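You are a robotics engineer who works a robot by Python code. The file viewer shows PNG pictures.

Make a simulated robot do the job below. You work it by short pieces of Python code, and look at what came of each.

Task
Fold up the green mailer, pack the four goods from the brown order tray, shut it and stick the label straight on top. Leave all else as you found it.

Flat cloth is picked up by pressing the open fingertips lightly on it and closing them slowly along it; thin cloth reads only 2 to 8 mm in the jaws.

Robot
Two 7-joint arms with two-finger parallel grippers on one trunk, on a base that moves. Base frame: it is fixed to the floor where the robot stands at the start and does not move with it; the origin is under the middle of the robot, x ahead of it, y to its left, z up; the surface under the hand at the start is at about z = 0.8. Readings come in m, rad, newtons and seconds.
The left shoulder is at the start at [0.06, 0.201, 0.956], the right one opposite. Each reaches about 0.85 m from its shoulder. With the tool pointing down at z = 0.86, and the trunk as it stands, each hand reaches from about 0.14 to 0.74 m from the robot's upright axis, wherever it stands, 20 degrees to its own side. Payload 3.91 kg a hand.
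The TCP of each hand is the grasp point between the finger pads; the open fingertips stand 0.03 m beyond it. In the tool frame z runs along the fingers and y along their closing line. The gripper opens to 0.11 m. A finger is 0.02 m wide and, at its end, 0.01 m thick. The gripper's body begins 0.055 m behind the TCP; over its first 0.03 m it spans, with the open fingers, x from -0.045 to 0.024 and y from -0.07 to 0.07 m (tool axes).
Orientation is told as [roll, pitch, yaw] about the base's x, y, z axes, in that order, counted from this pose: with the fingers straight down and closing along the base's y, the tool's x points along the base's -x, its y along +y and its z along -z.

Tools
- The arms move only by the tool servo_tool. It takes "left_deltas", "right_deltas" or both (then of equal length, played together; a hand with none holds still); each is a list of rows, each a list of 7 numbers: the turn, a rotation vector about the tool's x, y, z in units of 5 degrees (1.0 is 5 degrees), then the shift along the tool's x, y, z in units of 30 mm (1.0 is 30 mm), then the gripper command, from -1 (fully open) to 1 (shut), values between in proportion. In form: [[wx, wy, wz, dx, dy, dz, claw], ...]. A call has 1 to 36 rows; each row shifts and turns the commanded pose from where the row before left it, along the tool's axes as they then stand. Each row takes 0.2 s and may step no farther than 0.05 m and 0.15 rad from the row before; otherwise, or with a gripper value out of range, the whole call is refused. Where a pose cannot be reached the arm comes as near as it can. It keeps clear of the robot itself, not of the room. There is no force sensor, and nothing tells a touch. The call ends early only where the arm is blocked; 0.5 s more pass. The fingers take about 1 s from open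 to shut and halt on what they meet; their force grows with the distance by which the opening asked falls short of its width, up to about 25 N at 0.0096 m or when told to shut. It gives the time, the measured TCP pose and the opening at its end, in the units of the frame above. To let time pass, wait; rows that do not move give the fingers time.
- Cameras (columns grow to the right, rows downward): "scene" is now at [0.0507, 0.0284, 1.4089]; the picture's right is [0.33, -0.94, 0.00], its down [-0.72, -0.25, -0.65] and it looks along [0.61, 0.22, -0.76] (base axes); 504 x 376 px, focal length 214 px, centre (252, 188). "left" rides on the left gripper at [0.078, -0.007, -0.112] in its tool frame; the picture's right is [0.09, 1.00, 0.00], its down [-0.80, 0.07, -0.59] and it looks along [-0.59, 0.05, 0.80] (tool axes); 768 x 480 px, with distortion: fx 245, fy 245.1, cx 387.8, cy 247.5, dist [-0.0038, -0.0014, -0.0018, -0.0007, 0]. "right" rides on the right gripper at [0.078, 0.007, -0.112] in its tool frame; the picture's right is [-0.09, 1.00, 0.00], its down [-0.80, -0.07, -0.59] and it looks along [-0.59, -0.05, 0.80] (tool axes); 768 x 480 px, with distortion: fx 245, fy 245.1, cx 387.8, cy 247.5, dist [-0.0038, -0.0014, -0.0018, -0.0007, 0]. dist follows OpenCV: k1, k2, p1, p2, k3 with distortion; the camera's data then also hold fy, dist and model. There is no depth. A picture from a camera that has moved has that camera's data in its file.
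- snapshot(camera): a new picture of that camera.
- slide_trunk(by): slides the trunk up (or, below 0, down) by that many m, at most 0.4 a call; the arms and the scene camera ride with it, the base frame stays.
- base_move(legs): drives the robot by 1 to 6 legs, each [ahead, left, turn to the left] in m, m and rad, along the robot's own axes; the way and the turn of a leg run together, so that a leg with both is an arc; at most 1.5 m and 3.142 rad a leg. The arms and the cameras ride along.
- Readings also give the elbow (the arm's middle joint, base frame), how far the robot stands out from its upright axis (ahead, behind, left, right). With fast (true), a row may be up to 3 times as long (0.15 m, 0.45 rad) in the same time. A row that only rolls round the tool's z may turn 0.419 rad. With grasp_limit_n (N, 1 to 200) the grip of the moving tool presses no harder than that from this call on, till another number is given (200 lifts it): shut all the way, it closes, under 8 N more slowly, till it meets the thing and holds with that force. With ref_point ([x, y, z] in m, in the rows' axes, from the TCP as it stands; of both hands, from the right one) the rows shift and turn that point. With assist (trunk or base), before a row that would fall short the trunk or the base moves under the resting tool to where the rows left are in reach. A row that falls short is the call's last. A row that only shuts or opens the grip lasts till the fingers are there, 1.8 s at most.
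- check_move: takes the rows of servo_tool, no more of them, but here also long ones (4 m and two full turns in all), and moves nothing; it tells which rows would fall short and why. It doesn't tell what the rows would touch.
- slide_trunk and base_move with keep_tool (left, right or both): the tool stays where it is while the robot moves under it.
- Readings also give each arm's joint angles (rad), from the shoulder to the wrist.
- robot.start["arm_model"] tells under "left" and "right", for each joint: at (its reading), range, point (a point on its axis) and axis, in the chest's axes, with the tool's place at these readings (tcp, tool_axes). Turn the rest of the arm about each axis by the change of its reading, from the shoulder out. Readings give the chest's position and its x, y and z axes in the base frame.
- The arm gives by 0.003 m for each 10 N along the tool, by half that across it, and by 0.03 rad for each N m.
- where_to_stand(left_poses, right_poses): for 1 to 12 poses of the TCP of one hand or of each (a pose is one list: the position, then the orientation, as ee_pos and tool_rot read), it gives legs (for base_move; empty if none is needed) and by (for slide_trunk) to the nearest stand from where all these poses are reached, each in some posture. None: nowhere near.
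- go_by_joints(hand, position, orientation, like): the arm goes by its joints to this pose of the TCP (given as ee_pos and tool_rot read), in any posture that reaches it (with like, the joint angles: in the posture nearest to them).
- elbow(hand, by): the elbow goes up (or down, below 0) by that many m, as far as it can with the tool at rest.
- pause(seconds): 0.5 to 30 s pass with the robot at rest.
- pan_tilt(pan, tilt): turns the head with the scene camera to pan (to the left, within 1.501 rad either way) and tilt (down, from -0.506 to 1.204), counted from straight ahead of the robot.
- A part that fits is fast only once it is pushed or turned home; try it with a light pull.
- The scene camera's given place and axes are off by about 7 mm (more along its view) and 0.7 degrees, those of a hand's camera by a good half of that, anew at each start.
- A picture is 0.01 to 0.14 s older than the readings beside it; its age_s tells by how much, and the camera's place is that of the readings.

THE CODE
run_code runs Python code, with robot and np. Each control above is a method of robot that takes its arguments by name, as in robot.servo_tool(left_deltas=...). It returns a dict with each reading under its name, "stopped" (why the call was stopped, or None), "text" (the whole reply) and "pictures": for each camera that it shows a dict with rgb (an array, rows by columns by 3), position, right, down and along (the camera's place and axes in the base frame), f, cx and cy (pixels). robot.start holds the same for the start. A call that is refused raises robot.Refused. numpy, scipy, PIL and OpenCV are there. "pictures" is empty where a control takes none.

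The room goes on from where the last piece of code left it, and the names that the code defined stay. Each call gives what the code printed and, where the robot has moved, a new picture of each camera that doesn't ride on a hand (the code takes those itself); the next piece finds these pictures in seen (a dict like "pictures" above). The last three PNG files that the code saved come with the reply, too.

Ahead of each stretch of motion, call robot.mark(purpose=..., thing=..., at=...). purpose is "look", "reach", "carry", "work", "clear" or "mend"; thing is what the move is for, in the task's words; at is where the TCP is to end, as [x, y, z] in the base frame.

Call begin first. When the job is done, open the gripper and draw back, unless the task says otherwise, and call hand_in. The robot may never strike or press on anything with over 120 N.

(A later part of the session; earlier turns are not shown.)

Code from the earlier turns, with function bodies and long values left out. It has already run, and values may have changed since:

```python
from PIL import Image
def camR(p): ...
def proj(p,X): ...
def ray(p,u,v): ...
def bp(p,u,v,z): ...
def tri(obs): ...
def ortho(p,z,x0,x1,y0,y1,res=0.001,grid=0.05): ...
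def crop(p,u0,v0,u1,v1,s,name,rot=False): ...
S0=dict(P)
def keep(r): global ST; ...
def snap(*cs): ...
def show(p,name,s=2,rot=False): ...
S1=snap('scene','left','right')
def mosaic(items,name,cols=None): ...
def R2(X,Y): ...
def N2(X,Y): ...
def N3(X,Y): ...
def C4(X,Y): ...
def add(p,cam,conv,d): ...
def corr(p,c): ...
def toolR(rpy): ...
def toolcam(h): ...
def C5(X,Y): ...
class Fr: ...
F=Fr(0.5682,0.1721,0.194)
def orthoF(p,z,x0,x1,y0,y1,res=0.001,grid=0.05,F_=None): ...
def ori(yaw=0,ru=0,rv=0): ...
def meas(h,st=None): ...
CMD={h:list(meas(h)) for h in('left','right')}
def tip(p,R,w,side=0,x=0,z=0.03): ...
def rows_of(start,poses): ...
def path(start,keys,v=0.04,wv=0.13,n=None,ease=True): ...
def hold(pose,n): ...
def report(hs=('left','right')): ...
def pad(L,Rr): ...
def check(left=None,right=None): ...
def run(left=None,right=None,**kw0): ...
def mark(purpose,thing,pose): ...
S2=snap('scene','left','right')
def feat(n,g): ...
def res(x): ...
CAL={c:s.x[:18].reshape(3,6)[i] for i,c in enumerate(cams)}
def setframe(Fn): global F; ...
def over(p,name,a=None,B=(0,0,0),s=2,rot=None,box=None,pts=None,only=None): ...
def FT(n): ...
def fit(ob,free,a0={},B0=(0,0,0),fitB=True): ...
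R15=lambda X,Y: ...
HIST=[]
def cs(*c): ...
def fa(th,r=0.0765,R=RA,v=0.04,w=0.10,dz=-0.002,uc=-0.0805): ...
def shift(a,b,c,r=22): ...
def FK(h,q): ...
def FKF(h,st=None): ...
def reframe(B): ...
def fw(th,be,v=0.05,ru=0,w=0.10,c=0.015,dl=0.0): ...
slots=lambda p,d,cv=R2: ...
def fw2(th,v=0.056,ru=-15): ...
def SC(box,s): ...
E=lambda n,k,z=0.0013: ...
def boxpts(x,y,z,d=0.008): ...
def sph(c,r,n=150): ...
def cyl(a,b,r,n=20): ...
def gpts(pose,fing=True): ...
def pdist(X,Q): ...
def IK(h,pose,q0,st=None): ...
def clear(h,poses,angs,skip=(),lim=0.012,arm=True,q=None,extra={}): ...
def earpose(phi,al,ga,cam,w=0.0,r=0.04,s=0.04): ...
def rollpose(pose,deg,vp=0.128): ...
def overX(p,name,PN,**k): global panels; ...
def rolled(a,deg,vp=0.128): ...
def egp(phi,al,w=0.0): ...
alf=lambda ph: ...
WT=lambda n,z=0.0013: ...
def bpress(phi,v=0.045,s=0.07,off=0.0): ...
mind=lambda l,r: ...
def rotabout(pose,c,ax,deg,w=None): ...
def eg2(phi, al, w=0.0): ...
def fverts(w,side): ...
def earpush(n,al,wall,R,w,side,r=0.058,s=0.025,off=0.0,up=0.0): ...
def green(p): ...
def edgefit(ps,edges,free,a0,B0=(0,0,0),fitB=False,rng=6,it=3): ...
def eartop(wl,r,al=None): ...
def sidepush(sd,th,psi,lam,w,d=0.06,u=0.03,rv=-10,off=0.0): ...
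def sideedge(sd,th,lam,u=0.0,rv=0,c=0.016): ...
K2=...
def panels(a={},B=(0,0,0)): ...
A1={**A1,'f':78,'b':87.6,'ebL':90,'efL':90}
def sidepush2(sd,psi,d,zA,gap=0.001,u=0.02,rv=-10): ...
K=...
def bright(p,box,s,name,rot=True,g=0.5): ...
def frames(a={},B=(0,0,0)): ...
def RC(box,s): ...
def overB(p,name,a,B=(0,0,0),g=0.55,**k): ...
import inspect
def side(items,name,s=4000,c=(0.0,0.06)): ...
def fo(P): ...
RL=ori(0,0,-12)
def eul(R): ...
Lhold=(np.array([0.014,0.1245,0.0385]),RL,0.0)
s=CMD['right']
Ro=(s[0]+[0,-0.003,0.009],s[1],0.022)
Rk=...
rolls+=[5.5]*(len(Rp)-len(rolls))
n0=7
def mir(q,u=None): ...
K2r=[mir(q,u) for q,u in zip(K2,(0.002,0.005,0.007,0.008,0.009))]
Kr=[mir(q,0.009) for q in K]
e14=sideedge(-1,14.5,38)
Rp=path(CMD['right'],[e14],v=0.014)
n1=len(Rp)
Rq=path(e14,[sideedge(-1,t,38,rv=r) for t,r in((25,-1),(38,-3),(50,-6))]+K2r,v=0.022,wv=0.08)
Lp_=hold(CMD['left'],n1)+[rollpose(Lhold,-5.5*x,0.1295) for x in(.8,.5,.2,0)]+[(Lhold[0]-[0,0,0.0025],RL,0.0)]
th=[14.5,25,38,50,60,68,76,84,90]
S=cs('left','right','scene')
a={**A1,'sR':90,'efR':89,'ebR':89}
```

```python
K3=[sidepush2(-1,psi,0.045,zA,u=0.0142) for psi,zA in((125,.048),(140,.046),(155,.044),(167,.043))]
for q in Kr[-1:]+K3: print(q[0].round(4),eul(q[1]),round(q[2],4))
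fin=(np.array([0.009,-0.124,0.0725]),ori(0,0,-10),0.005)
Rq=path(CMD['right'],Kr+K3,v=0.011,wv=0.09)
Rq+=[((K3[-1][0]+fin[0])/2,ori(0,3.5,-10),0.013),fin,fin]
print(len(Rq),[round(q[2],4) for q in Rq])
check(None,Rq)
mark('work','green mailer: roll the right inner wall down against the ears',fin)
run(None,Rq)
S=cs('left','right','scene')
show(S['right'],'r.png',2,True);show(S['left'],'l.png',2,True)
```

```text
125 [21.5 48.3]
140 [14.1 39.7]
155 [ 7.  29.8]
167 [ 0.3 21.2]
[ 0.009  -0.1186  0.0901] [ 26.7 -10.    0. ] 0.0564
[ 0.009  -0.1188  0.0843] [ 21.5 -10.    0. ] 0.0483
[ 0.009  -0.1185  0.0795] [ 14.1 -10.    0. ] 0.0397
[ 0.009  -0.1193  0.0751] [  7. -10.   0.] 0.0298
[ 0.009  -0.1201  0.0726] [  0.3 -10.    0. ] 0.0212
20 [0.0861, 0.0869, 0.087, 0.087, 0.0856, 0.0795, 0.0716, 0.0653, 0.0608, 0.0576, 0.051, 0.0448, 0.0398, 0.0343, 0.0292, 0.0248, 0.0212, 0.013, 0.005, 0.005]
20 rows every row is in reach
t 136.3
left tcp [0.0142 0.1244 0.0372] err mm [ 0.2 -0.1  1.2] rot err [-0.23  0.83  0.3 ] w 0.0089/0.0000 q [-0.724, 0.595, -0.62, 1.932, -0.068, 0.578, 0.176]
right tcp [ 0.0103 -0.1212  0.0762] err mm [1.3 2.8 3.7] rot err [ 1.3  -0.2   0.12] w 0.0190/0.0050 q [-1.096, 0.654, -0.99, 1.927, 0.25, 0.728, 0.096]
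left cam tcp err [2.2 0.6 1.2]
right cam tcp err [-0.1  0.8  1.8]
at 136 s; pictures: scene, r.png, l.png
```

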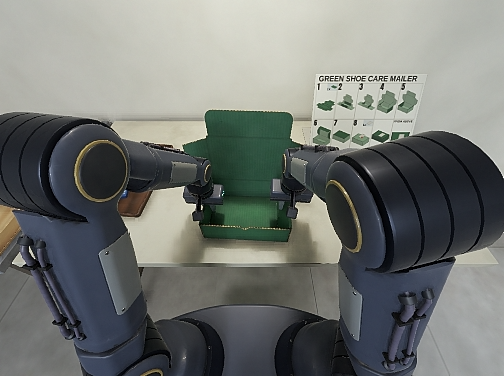

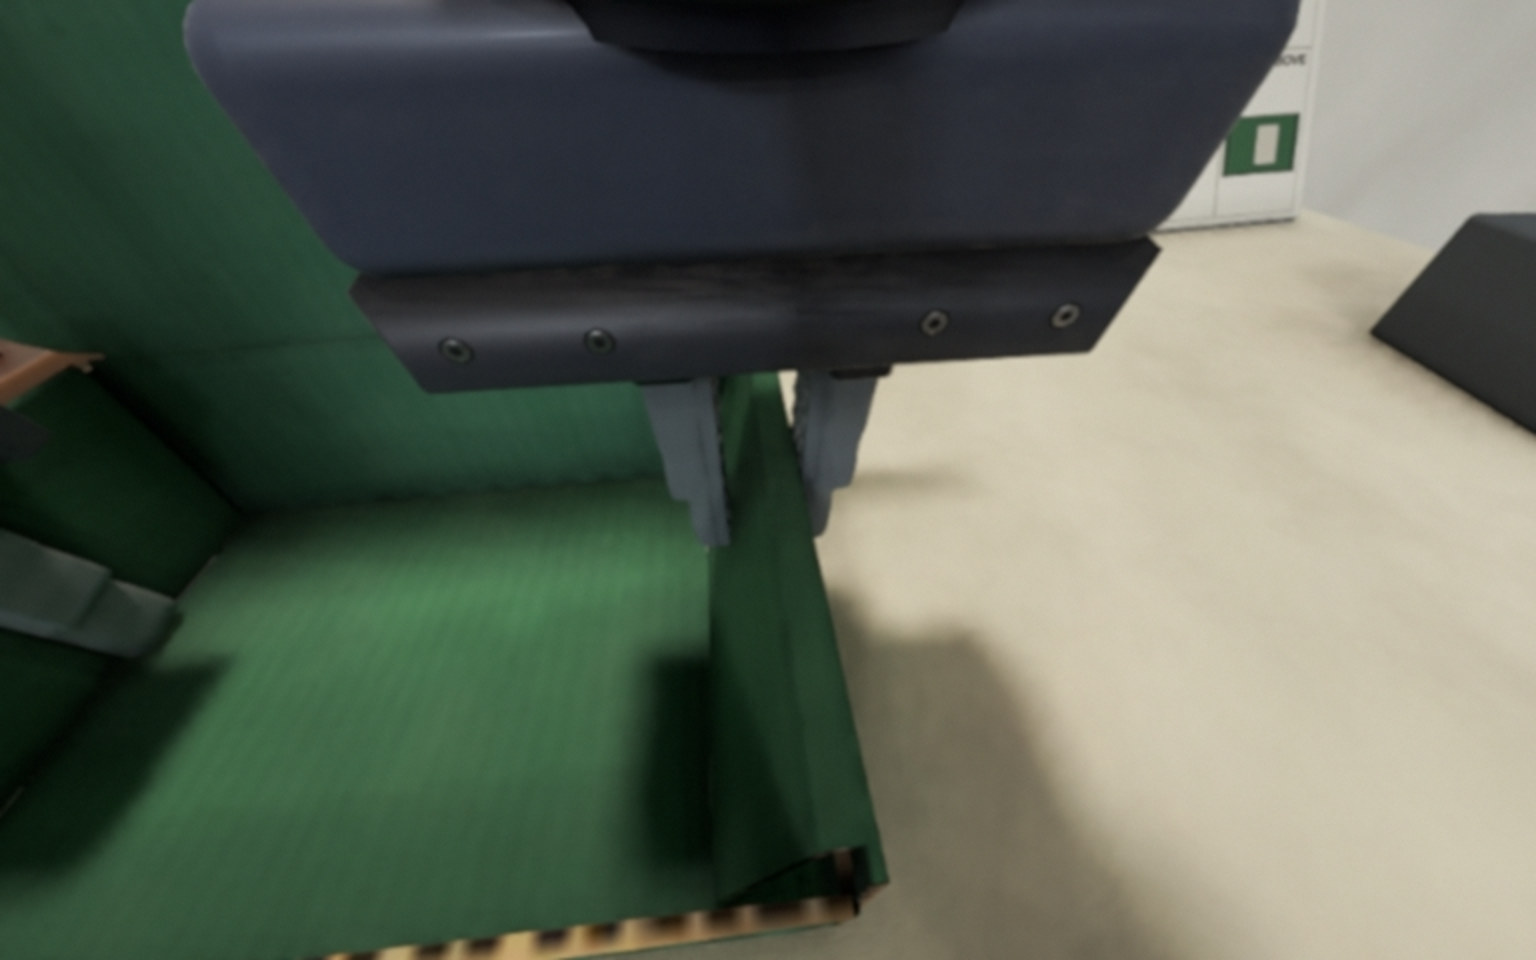

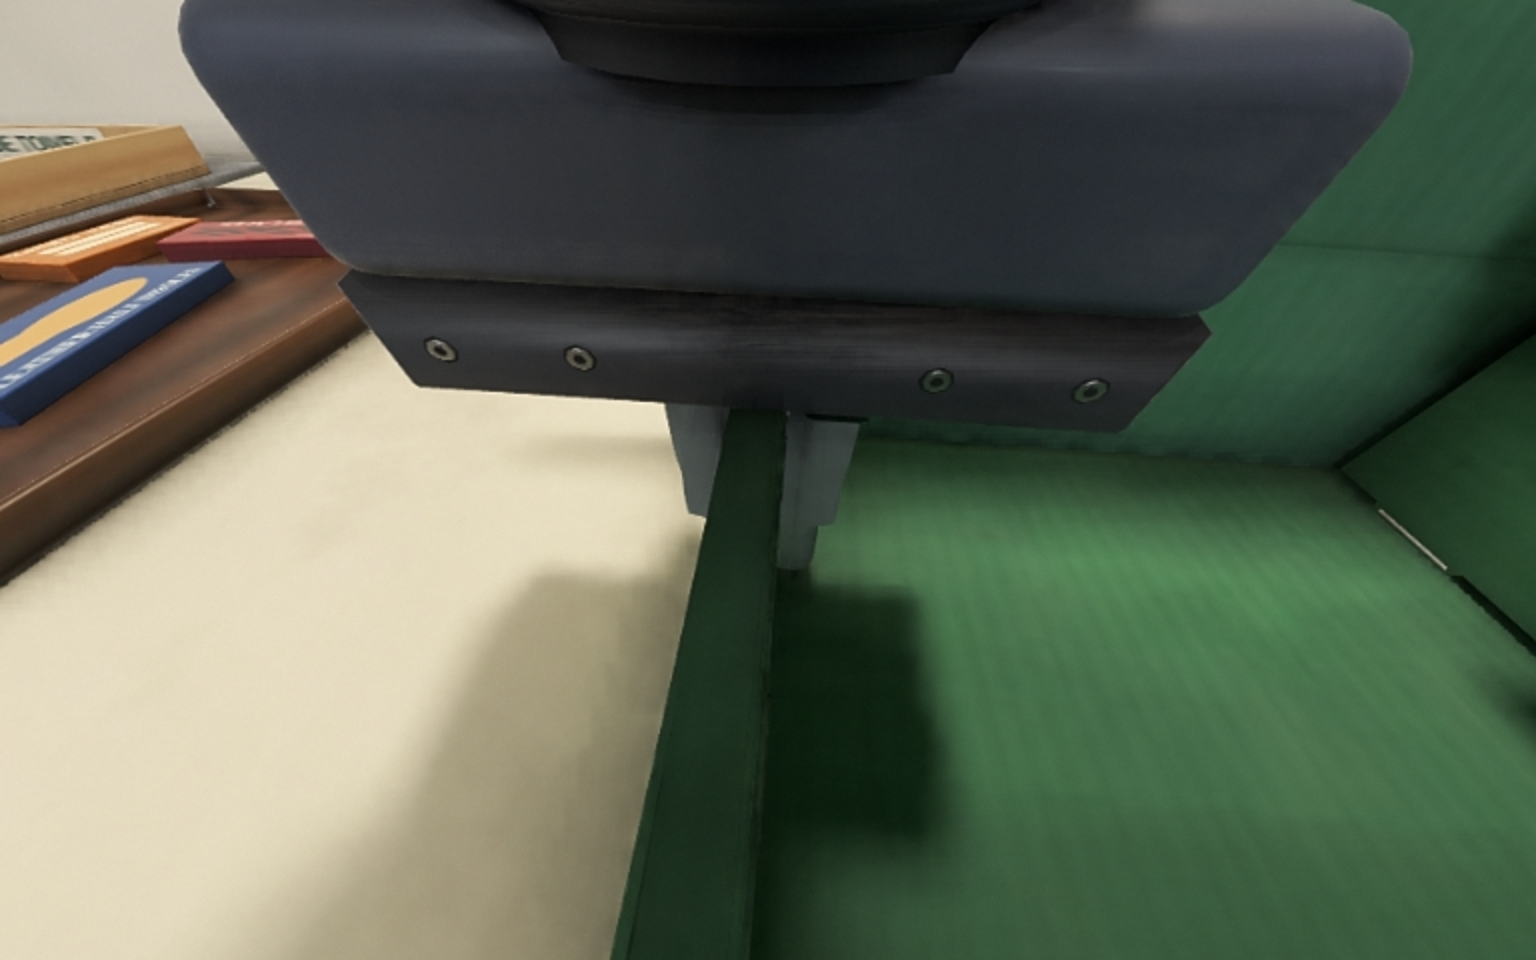

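```python
bright(S['left'],(0,140,120,260),8,'l.png',g=0.6)
bright(S['right'],(310,0,430,80),10,'r.png',g=0.6)
a={**A1,'sR':90,'efR':89,'ebR':89,'iR':167,'pR':85}
over(S['right'],'b.png',a,(0,0,0),10,box=(310,0,430,80))
```

```text
at 136 s; pictures: l.png, r.png, b.png
```

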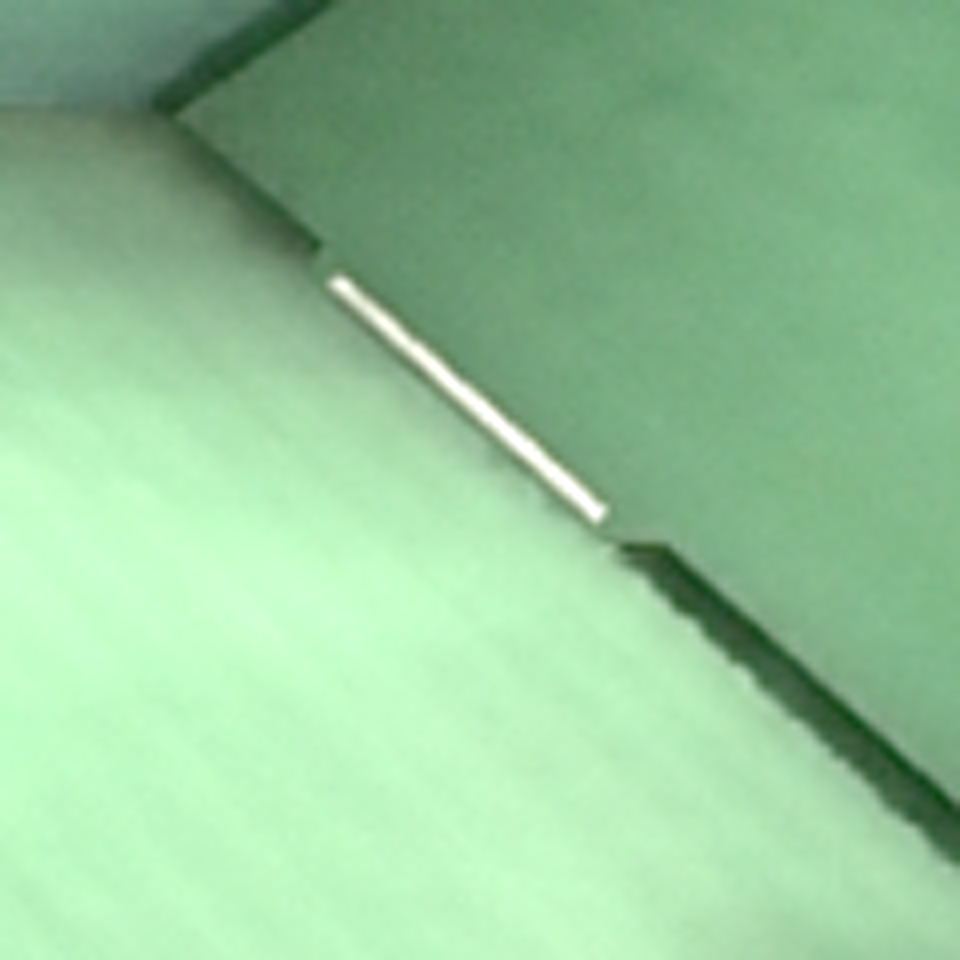

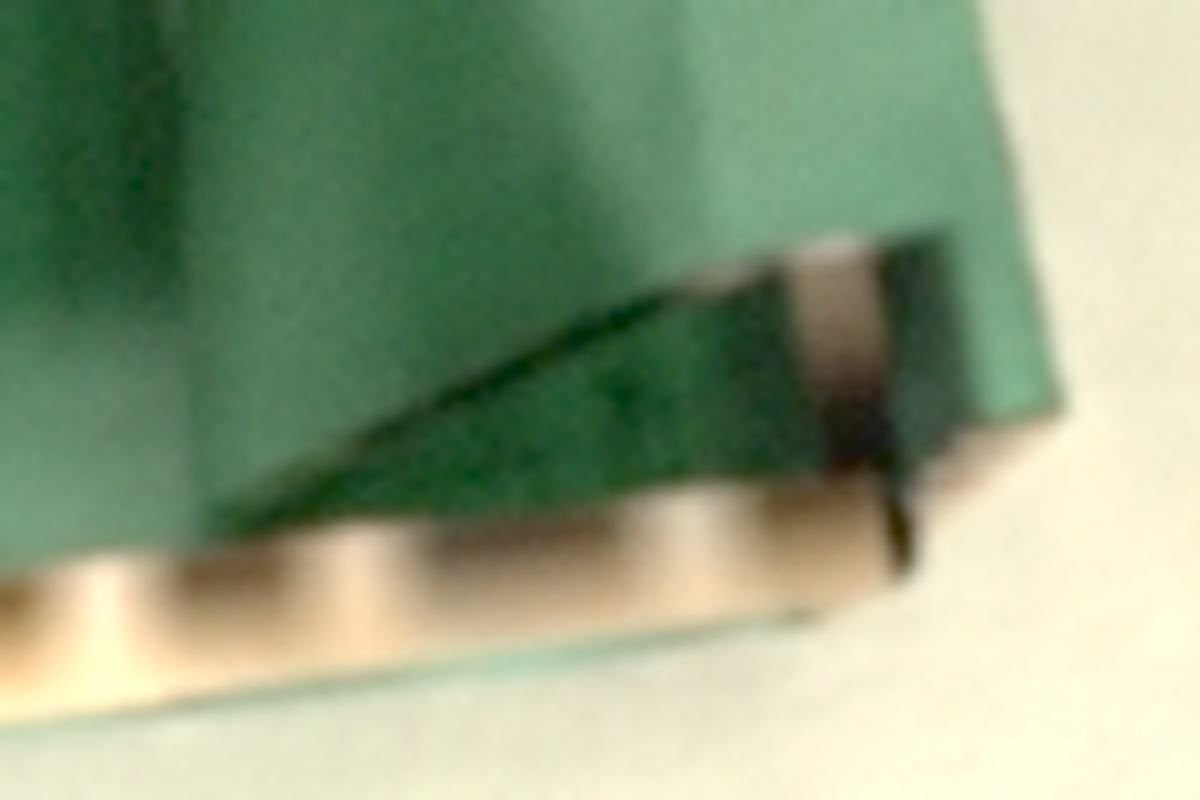

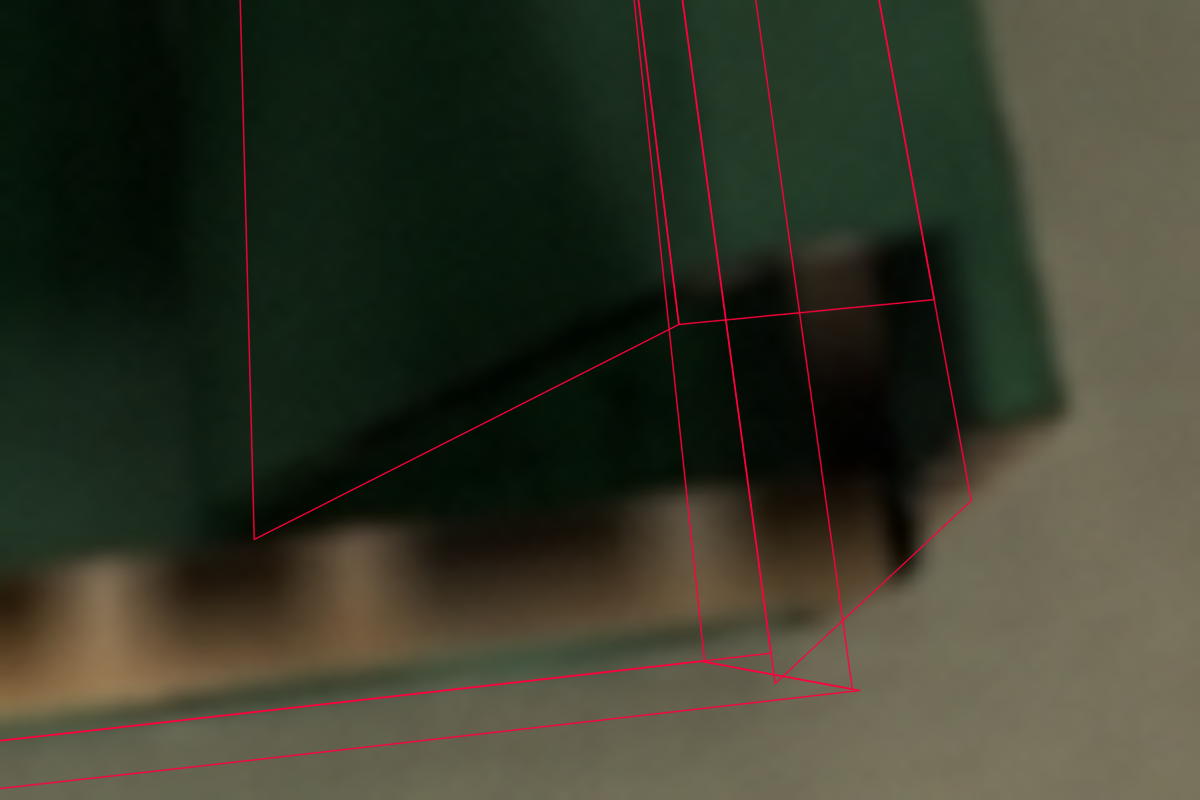

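```python
s=CMD['right']
def P(u,v,z,ru,w,rv=-12): return (np.array([u,v,z]),ori(0,ru,rv),w)
o=(np.array([0.009,-0.119,0.076]),s[1],0.026)
Rq=[o,P(0.009,-0.116,0.072,-0.5,0.036,-10.5),P(0.009,-0.1145,0.060,-1.5,0.036,-11),P(0.009,-0.114,0.049,-2.5,0.036),P(0.009,-0.1145,0.0455,-3,0.03),
    P(0.009,-0.116,0.045,-2.5,0.018),P(0.009,-0.119,0.045,-1,0.008),P(0.009,-0.122,0.045,0.5,0.0),P(0.009,-0.1245,0.045,1.5,0.0),P(0.009,-0.1255,0.045,0.5,0.0)]
mark('work','green mailer: press the right inner wall out against the ears',Rq[-1])
run(None,Rq)
S=cs('left','right','scene')
show(S['right'],'r.png',2,True);bright(S['left'],(0,140,120,260),8,'l.png',g=0.6)
```

```text
t 139.5
left tcp [0.0142 0.1243 0.0374] err mm [ 0.2 -0.2  1.4] rot err [-0.11  0.83  0.27] w 0.0089/0.0000 q [-0.723, 0.593, -0.62, 1.932, -0.068, 0.578, 0.175]
right tcp [ 0.0102 -0.1249  0.0469] err mm [1.2 0.6 1.9] rot err [ 0.   -0.26 -0.  ] w 0.0093/0.0000 q [-1.049, 0.689, -0.939, 1.988, 0.267, 0.586, 0.08]
left cam tcp err [2.2 0.7 1.3]
right cam tcp err [-0.2  1.5  0.2]
at 139 s; pictures: scene, r.png, l.png
```

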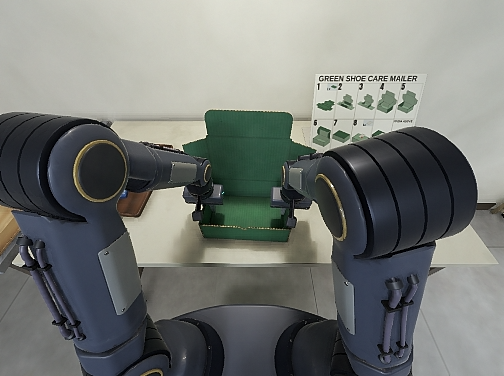

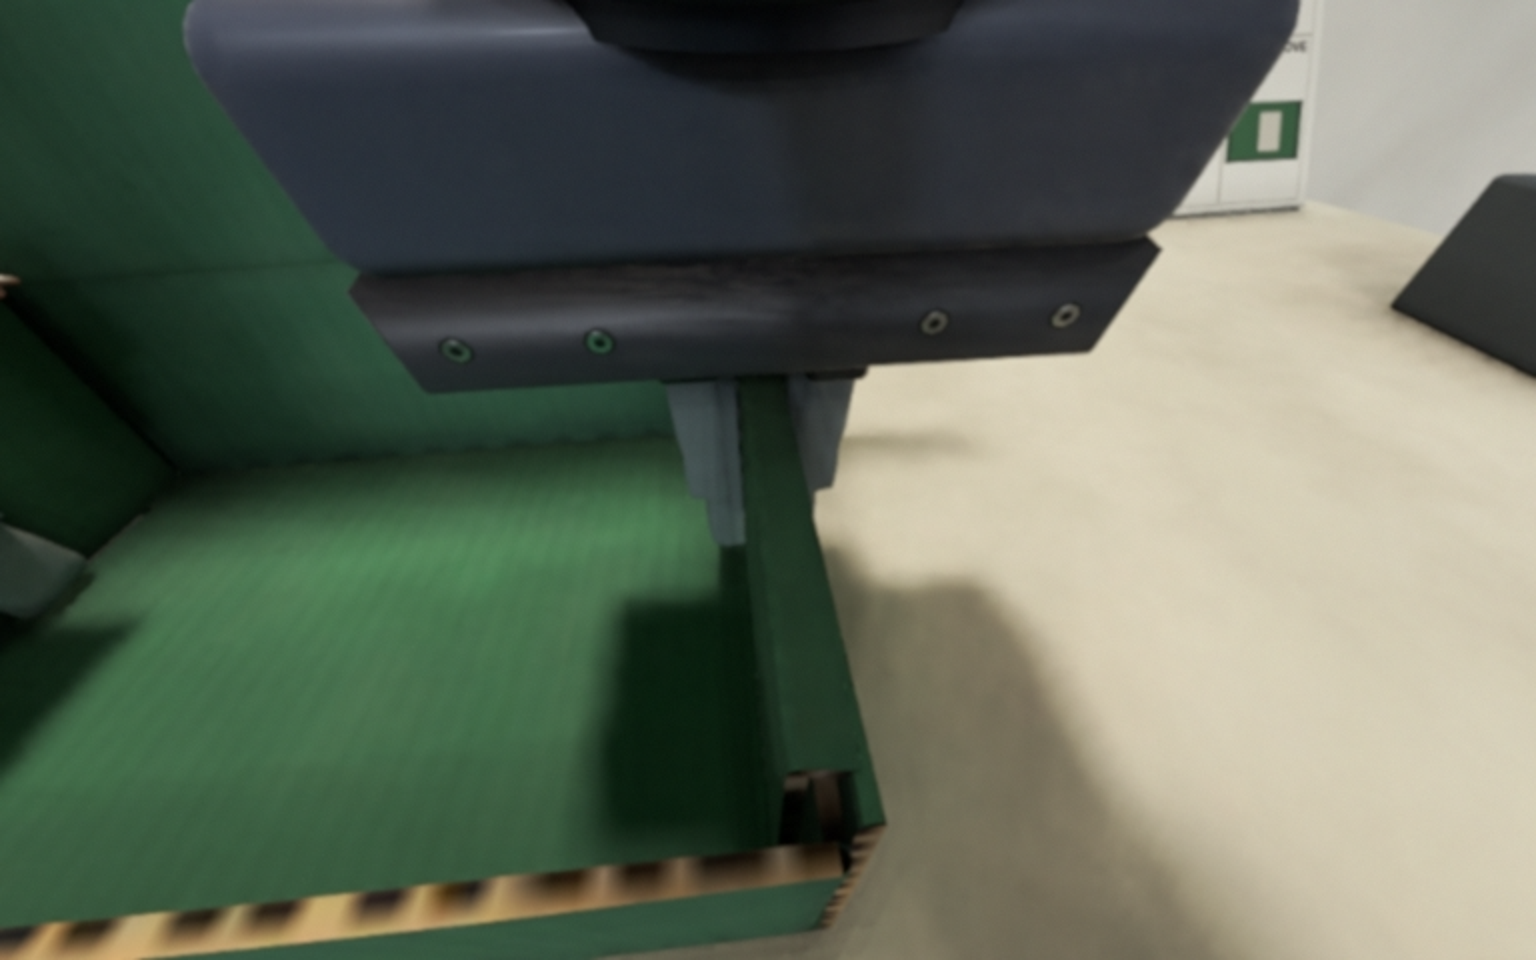

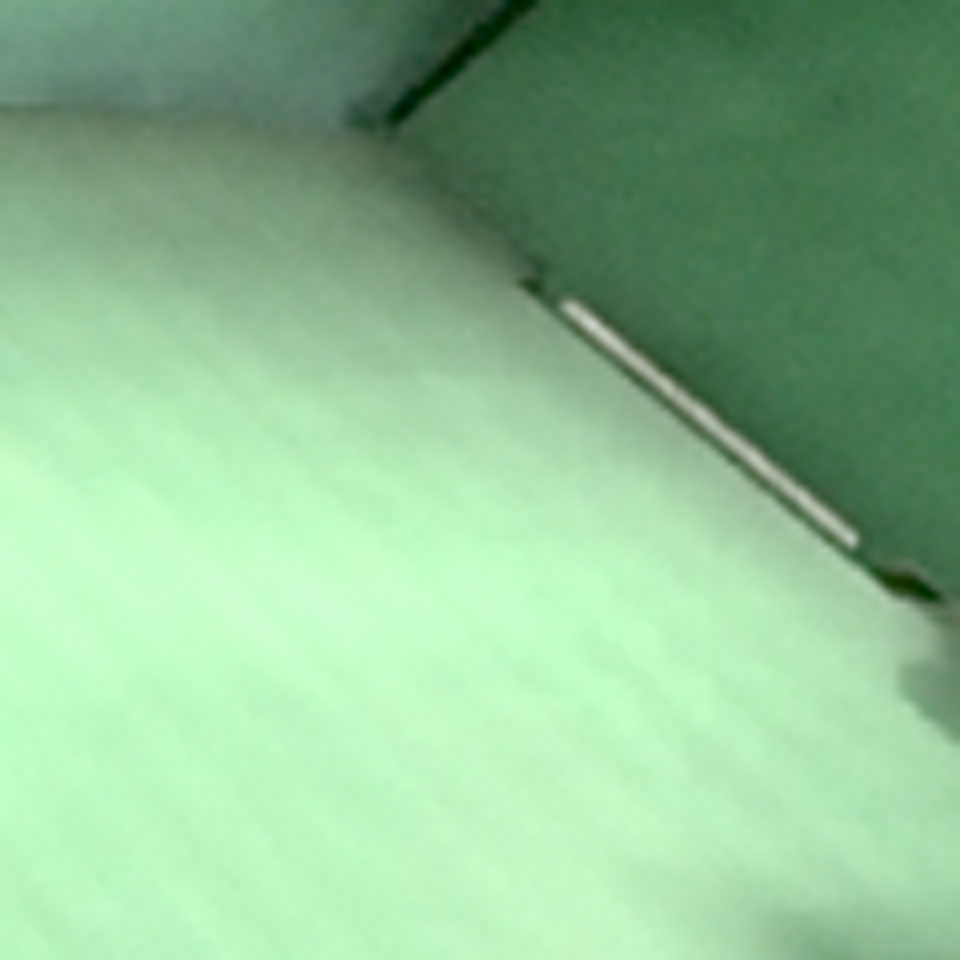

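```python
Rq=[P(0.009,-0.125,z,0,0.0062) for z in(0.045,0.041,0.036,0.031,0.027,0.025,0.024)]
mark('work','green mailer: press the top of the right wall down so that its tabs drop in',Rq[-1])
run(None,Rq)
S=cs('left','right','scene')
show(S['right'],'r.png',2,True);bright(S['left'],(0,140,120,260),8,'l.png',g=0.6)
```

```text
t 141.0
left tcp [0.0139 0.125  0.0376] err mm [-0.1  0.5  1.6] rot err [-0.11  0.83  0.33] w 0.0089/0.0000 q [-0.721, 0.597, -0.618, 1.93, -0.068, 0.578, 0.175]
right tcp [ 0.0106 -0.1243  0.0348] err mm [ 1.6  0.7 10.8] rot err [0.06 0.37 0.3 ] w 0.0094/0.0062 q [-1.012, 0.717, -0.908, 1.984, 0.278, 0.571, 0.072]
left cam tcp err [1.8 1.2 1.5]
right cam tcp err [ 1.9 -0.2 10.7]
at 141 s; pictures: scene, r.png, l.png
```

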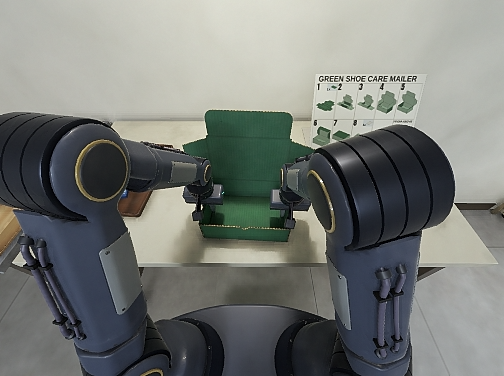

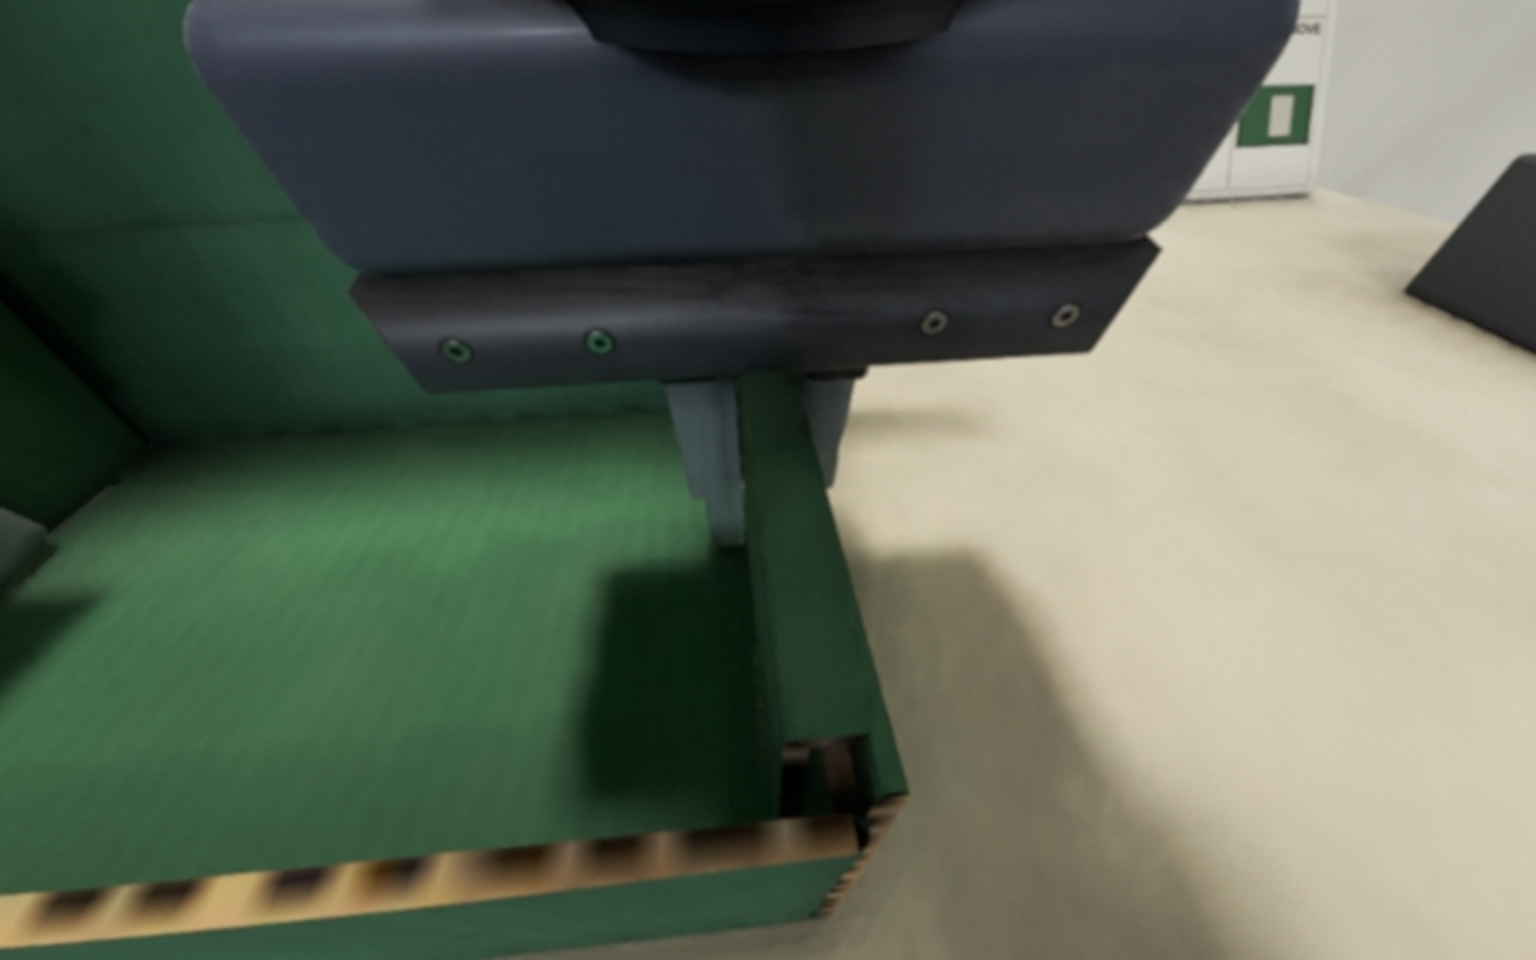

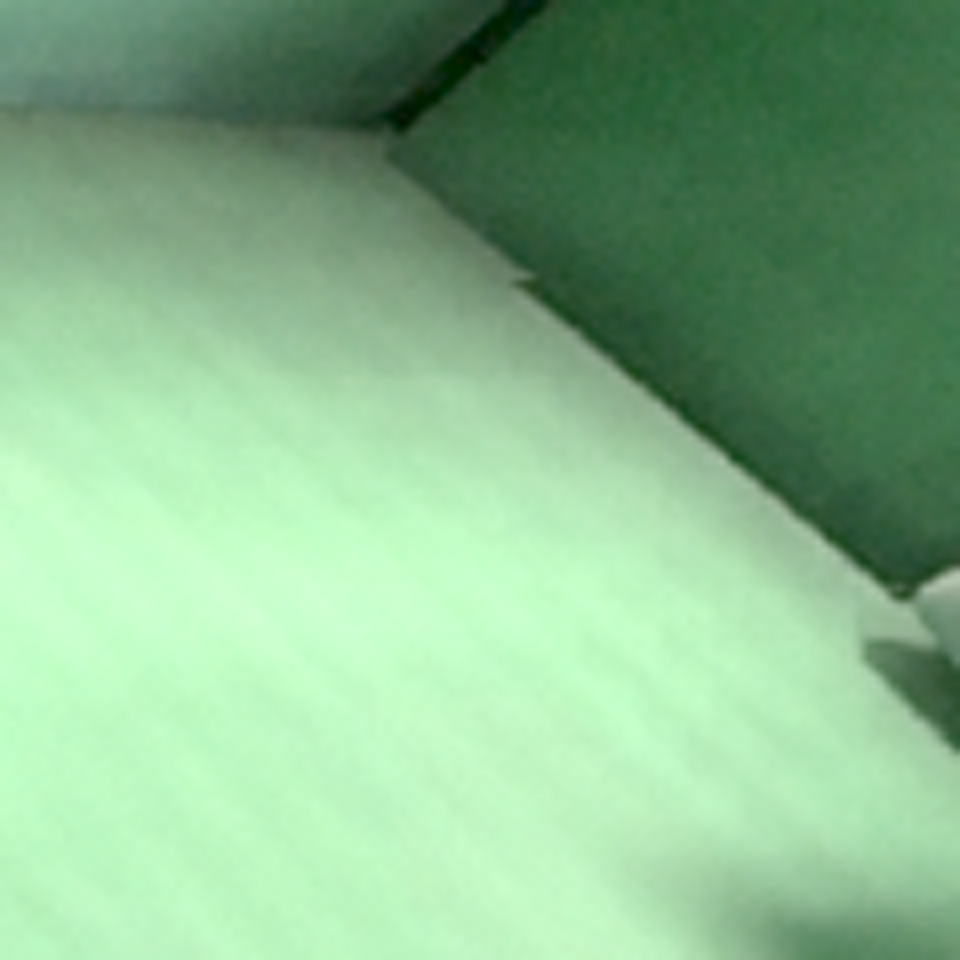

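```python
bright(S['right'],(668,190,768,270),10,'r.png',g=0.6)
p=[o for t,o in HIST if abs(t-136.3)<.2][-1]['right']
bright(p,(640,50,768,230),6,'b.png',g=0.6)
```

```text
at 141 s; pictures: r.png, b.png
```

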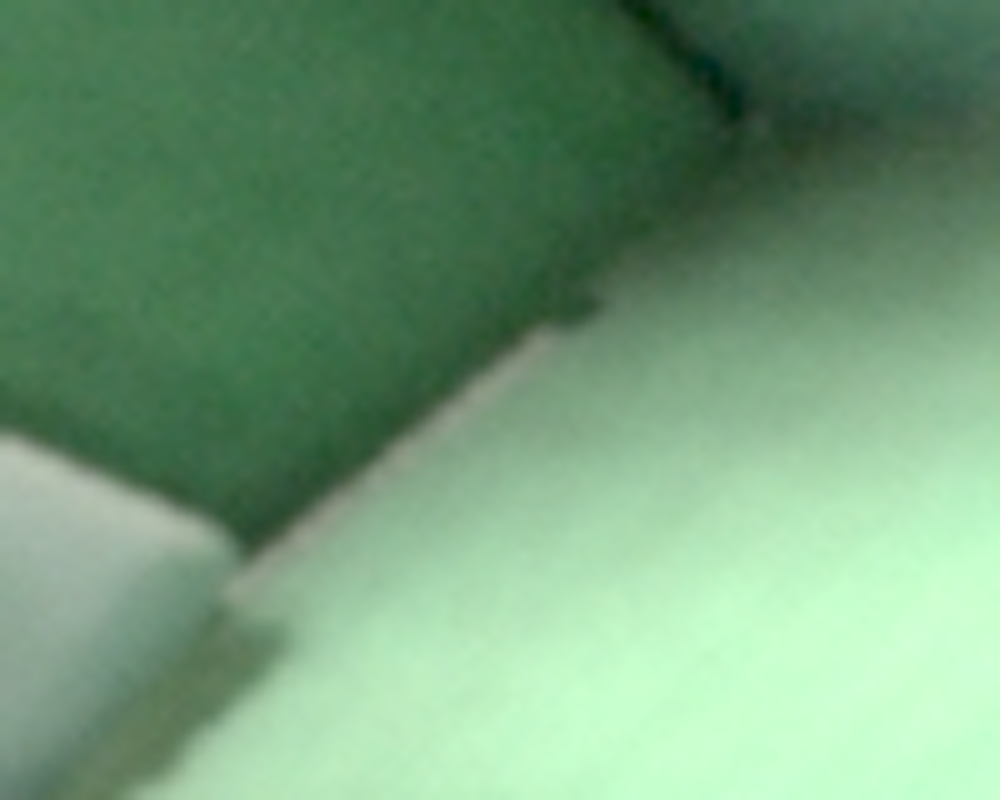

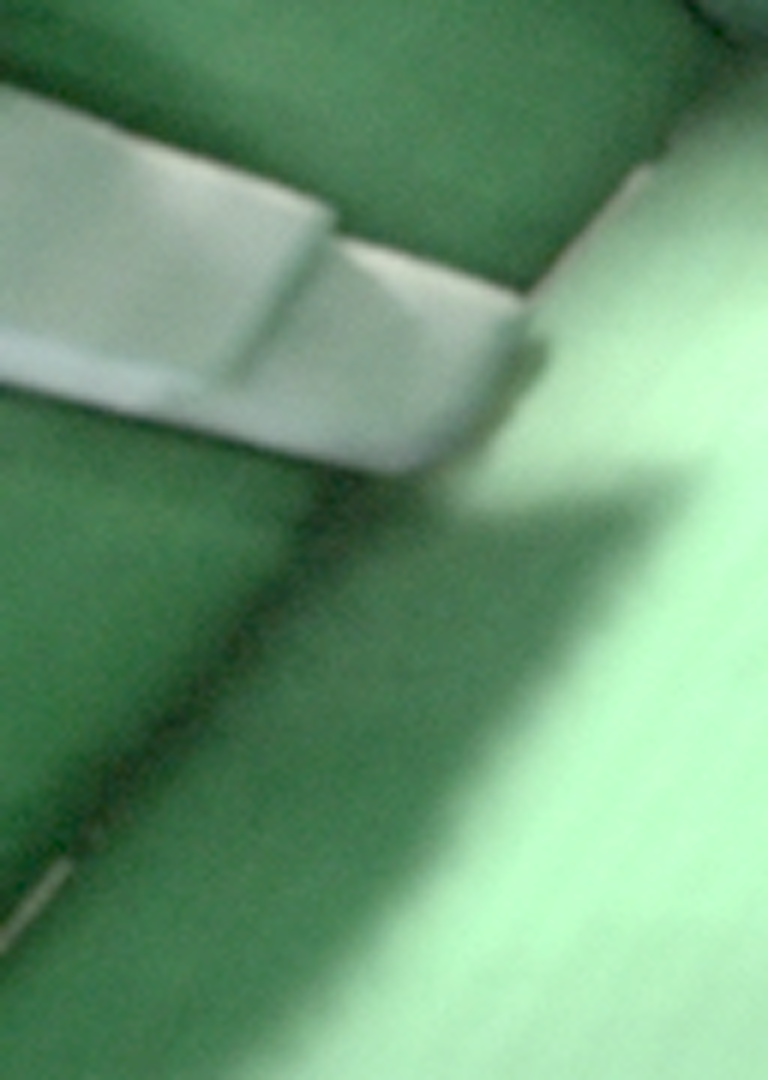

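```python
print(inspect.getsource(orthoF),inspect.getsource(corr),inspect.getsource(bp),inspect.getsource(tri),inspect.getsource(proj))
for n,X in(('S0',S0),('S1',S1),('S2',S2)):
    print(n,type(X),[ (k,np.round(X[k]['position'],3)) for k in X] if 'rgb' not in X else X['position'])
for t,o in HIST:
    if 'left' in o: print(round(t,1),F.l(o['left']['position']).round(3),(F.R.T@o['left']['along']).round(2))
```

```text
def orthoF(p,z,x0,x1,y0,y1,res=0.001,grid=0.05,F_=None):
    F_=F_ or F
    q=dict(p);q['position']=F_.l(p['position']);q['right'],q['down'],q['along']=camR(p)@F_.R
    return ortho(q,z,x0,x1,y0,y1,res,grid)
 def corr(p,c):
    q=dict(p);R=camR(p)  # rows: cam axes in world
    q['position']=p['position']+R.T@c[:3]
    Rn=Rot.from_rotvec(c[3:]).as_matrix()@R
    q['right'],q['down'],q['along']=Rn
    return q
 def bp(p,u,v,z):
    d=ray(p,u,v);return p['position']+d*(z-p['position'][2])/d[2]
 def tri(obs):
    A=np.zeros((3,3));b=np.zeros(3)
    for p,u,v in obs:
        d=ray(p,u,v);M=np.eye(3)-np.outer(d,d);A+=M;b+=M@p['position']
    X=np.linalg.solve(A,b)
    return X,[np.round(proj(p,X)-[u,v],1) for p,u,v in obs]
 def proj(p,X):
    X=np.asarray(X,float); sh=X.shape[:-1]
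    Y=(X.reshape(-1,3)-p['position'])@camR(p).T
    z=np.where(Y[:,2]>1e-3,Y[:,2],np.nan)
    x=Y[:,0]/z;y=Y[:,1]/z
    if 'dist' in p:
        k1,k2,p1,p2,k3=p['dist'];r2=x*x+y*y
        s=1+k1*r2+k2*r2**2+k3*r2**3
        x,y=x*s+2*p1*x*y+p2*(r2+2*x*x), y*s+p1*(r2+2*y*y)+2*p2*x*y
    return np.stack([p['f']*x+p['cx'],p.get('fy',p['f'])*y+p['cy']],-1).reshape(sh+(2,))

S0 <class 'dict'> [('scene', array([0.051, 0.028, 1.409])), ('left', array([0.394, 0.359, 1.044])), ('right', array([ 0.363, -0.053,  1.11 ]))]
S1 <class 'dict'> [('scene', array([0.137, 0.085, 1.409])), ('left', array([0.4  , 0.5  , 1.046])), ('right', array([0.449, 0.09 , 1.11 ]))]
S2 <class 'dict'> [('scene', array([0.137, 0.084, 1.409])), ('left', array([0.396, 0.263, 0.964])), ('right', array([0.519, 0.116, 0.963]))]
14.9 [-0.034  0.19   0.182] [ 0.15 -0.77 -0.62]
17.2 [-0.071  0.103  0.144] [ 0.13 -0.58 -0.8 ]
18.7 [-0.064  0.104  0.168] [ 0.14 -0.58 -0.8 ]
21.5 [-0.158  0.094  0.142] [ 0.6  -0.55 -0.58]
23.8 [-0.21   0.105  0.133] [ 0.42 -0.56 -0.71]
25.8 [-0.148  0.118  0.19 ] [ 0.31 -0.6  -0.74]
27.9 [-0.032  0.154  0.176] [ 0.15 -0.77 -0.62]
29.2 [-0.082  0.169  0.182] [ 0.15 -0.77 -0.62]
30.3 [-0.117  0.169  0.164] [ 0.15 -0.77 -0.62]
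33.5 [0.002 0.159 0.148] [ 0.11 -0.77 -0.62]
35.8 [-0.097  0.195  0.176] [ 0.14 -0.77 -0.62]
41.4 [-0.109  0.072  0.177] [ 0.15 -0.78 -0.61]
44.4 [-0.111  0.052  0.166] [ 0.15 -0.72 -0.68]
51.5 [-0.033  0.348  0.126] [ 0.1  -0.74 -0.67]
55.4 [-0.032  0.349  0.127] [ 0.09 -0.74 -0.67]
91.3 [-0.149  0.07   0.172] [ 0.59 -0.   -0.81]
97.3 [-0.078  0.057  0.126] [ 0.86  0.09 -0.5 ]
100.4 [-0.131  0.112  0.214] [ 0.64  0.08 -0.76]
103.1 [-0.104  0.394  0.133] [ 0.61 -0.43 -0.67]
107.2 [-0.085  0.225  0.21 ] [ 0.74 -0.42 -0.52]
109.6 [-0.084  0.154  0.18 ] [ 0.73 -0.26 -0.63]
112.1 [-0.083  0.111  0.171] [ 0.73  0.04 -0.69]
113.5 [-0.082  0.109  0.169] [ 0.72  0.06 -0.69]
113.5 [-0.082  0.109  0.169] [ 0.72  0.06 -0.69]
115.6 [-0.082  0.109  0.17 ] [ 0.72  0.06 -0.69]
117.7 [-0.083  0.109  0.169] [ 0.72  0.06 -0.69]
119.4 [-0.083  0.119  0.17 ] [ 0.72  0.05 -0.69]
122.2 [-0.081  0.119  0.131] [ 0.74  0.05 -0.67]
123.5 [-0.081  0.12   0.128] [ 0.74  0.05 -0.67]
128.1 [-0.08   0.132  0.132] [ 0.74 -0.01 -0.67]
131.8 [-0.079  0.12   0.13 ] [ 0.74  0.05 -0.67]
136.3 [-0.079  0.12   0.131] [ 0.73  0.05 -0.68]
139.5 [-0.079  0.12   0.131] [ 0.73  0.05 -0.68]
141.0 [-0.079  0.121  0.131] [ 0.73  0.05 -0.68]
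at 141 s; pictures: none, as the robot has not moved
```

```python
G0={k:corr(S0[k],CAL[k]) for k in S0};G1={k:corr(S1[k],CAL[k]) for k in S1};G2={k:corr(S2[k],CAL[k]) for k in S2}
show(G1['left'],'l.png',2,True)
print([ (n,k,F.l(G[k]['position']).round(3)) for n,G in(('0',G0),('1',G1),('2',G2)) for k in G])
ims=[orthoF(G[k],0.02,-0.15,0.45,0.25,0.80,0.001) for G,k in((G0,'scene'),(G1,'scene'),(G1,'left'))]
print(type(ims[0]))
o=np.hstack([np.array(i) for i in ims]);Image.fromarray(o).save('o.png')
show(G1['scene'],'s.png',3)
```

```text
[('0', 'scene', array([-0.471, -0.083,  0.606])), ('0', 'left', array([-0.083,  0.205,  0.243])), ('0', 'right', array([-0.175, -0.2  ,  0.309])), ('1', 'scene', array([-0.379, -0.038,  0.606])), ('1', 'left', array([-0.058,  0.346,  0.246])), ('1', 'right', array([-0.07 , -0.07 ,  0.309])), ('2', 'scene', array([-0.379, -0.039,  0.606])), ('2', 'left', array([-0.095,  0.105,  0.163])), ('2', 'right', array([ 0.002, -0.054,  0.163]))]
<class 'numpy.ndarray'>
at 141 s; pictures: l.png, o.png, s.png
```

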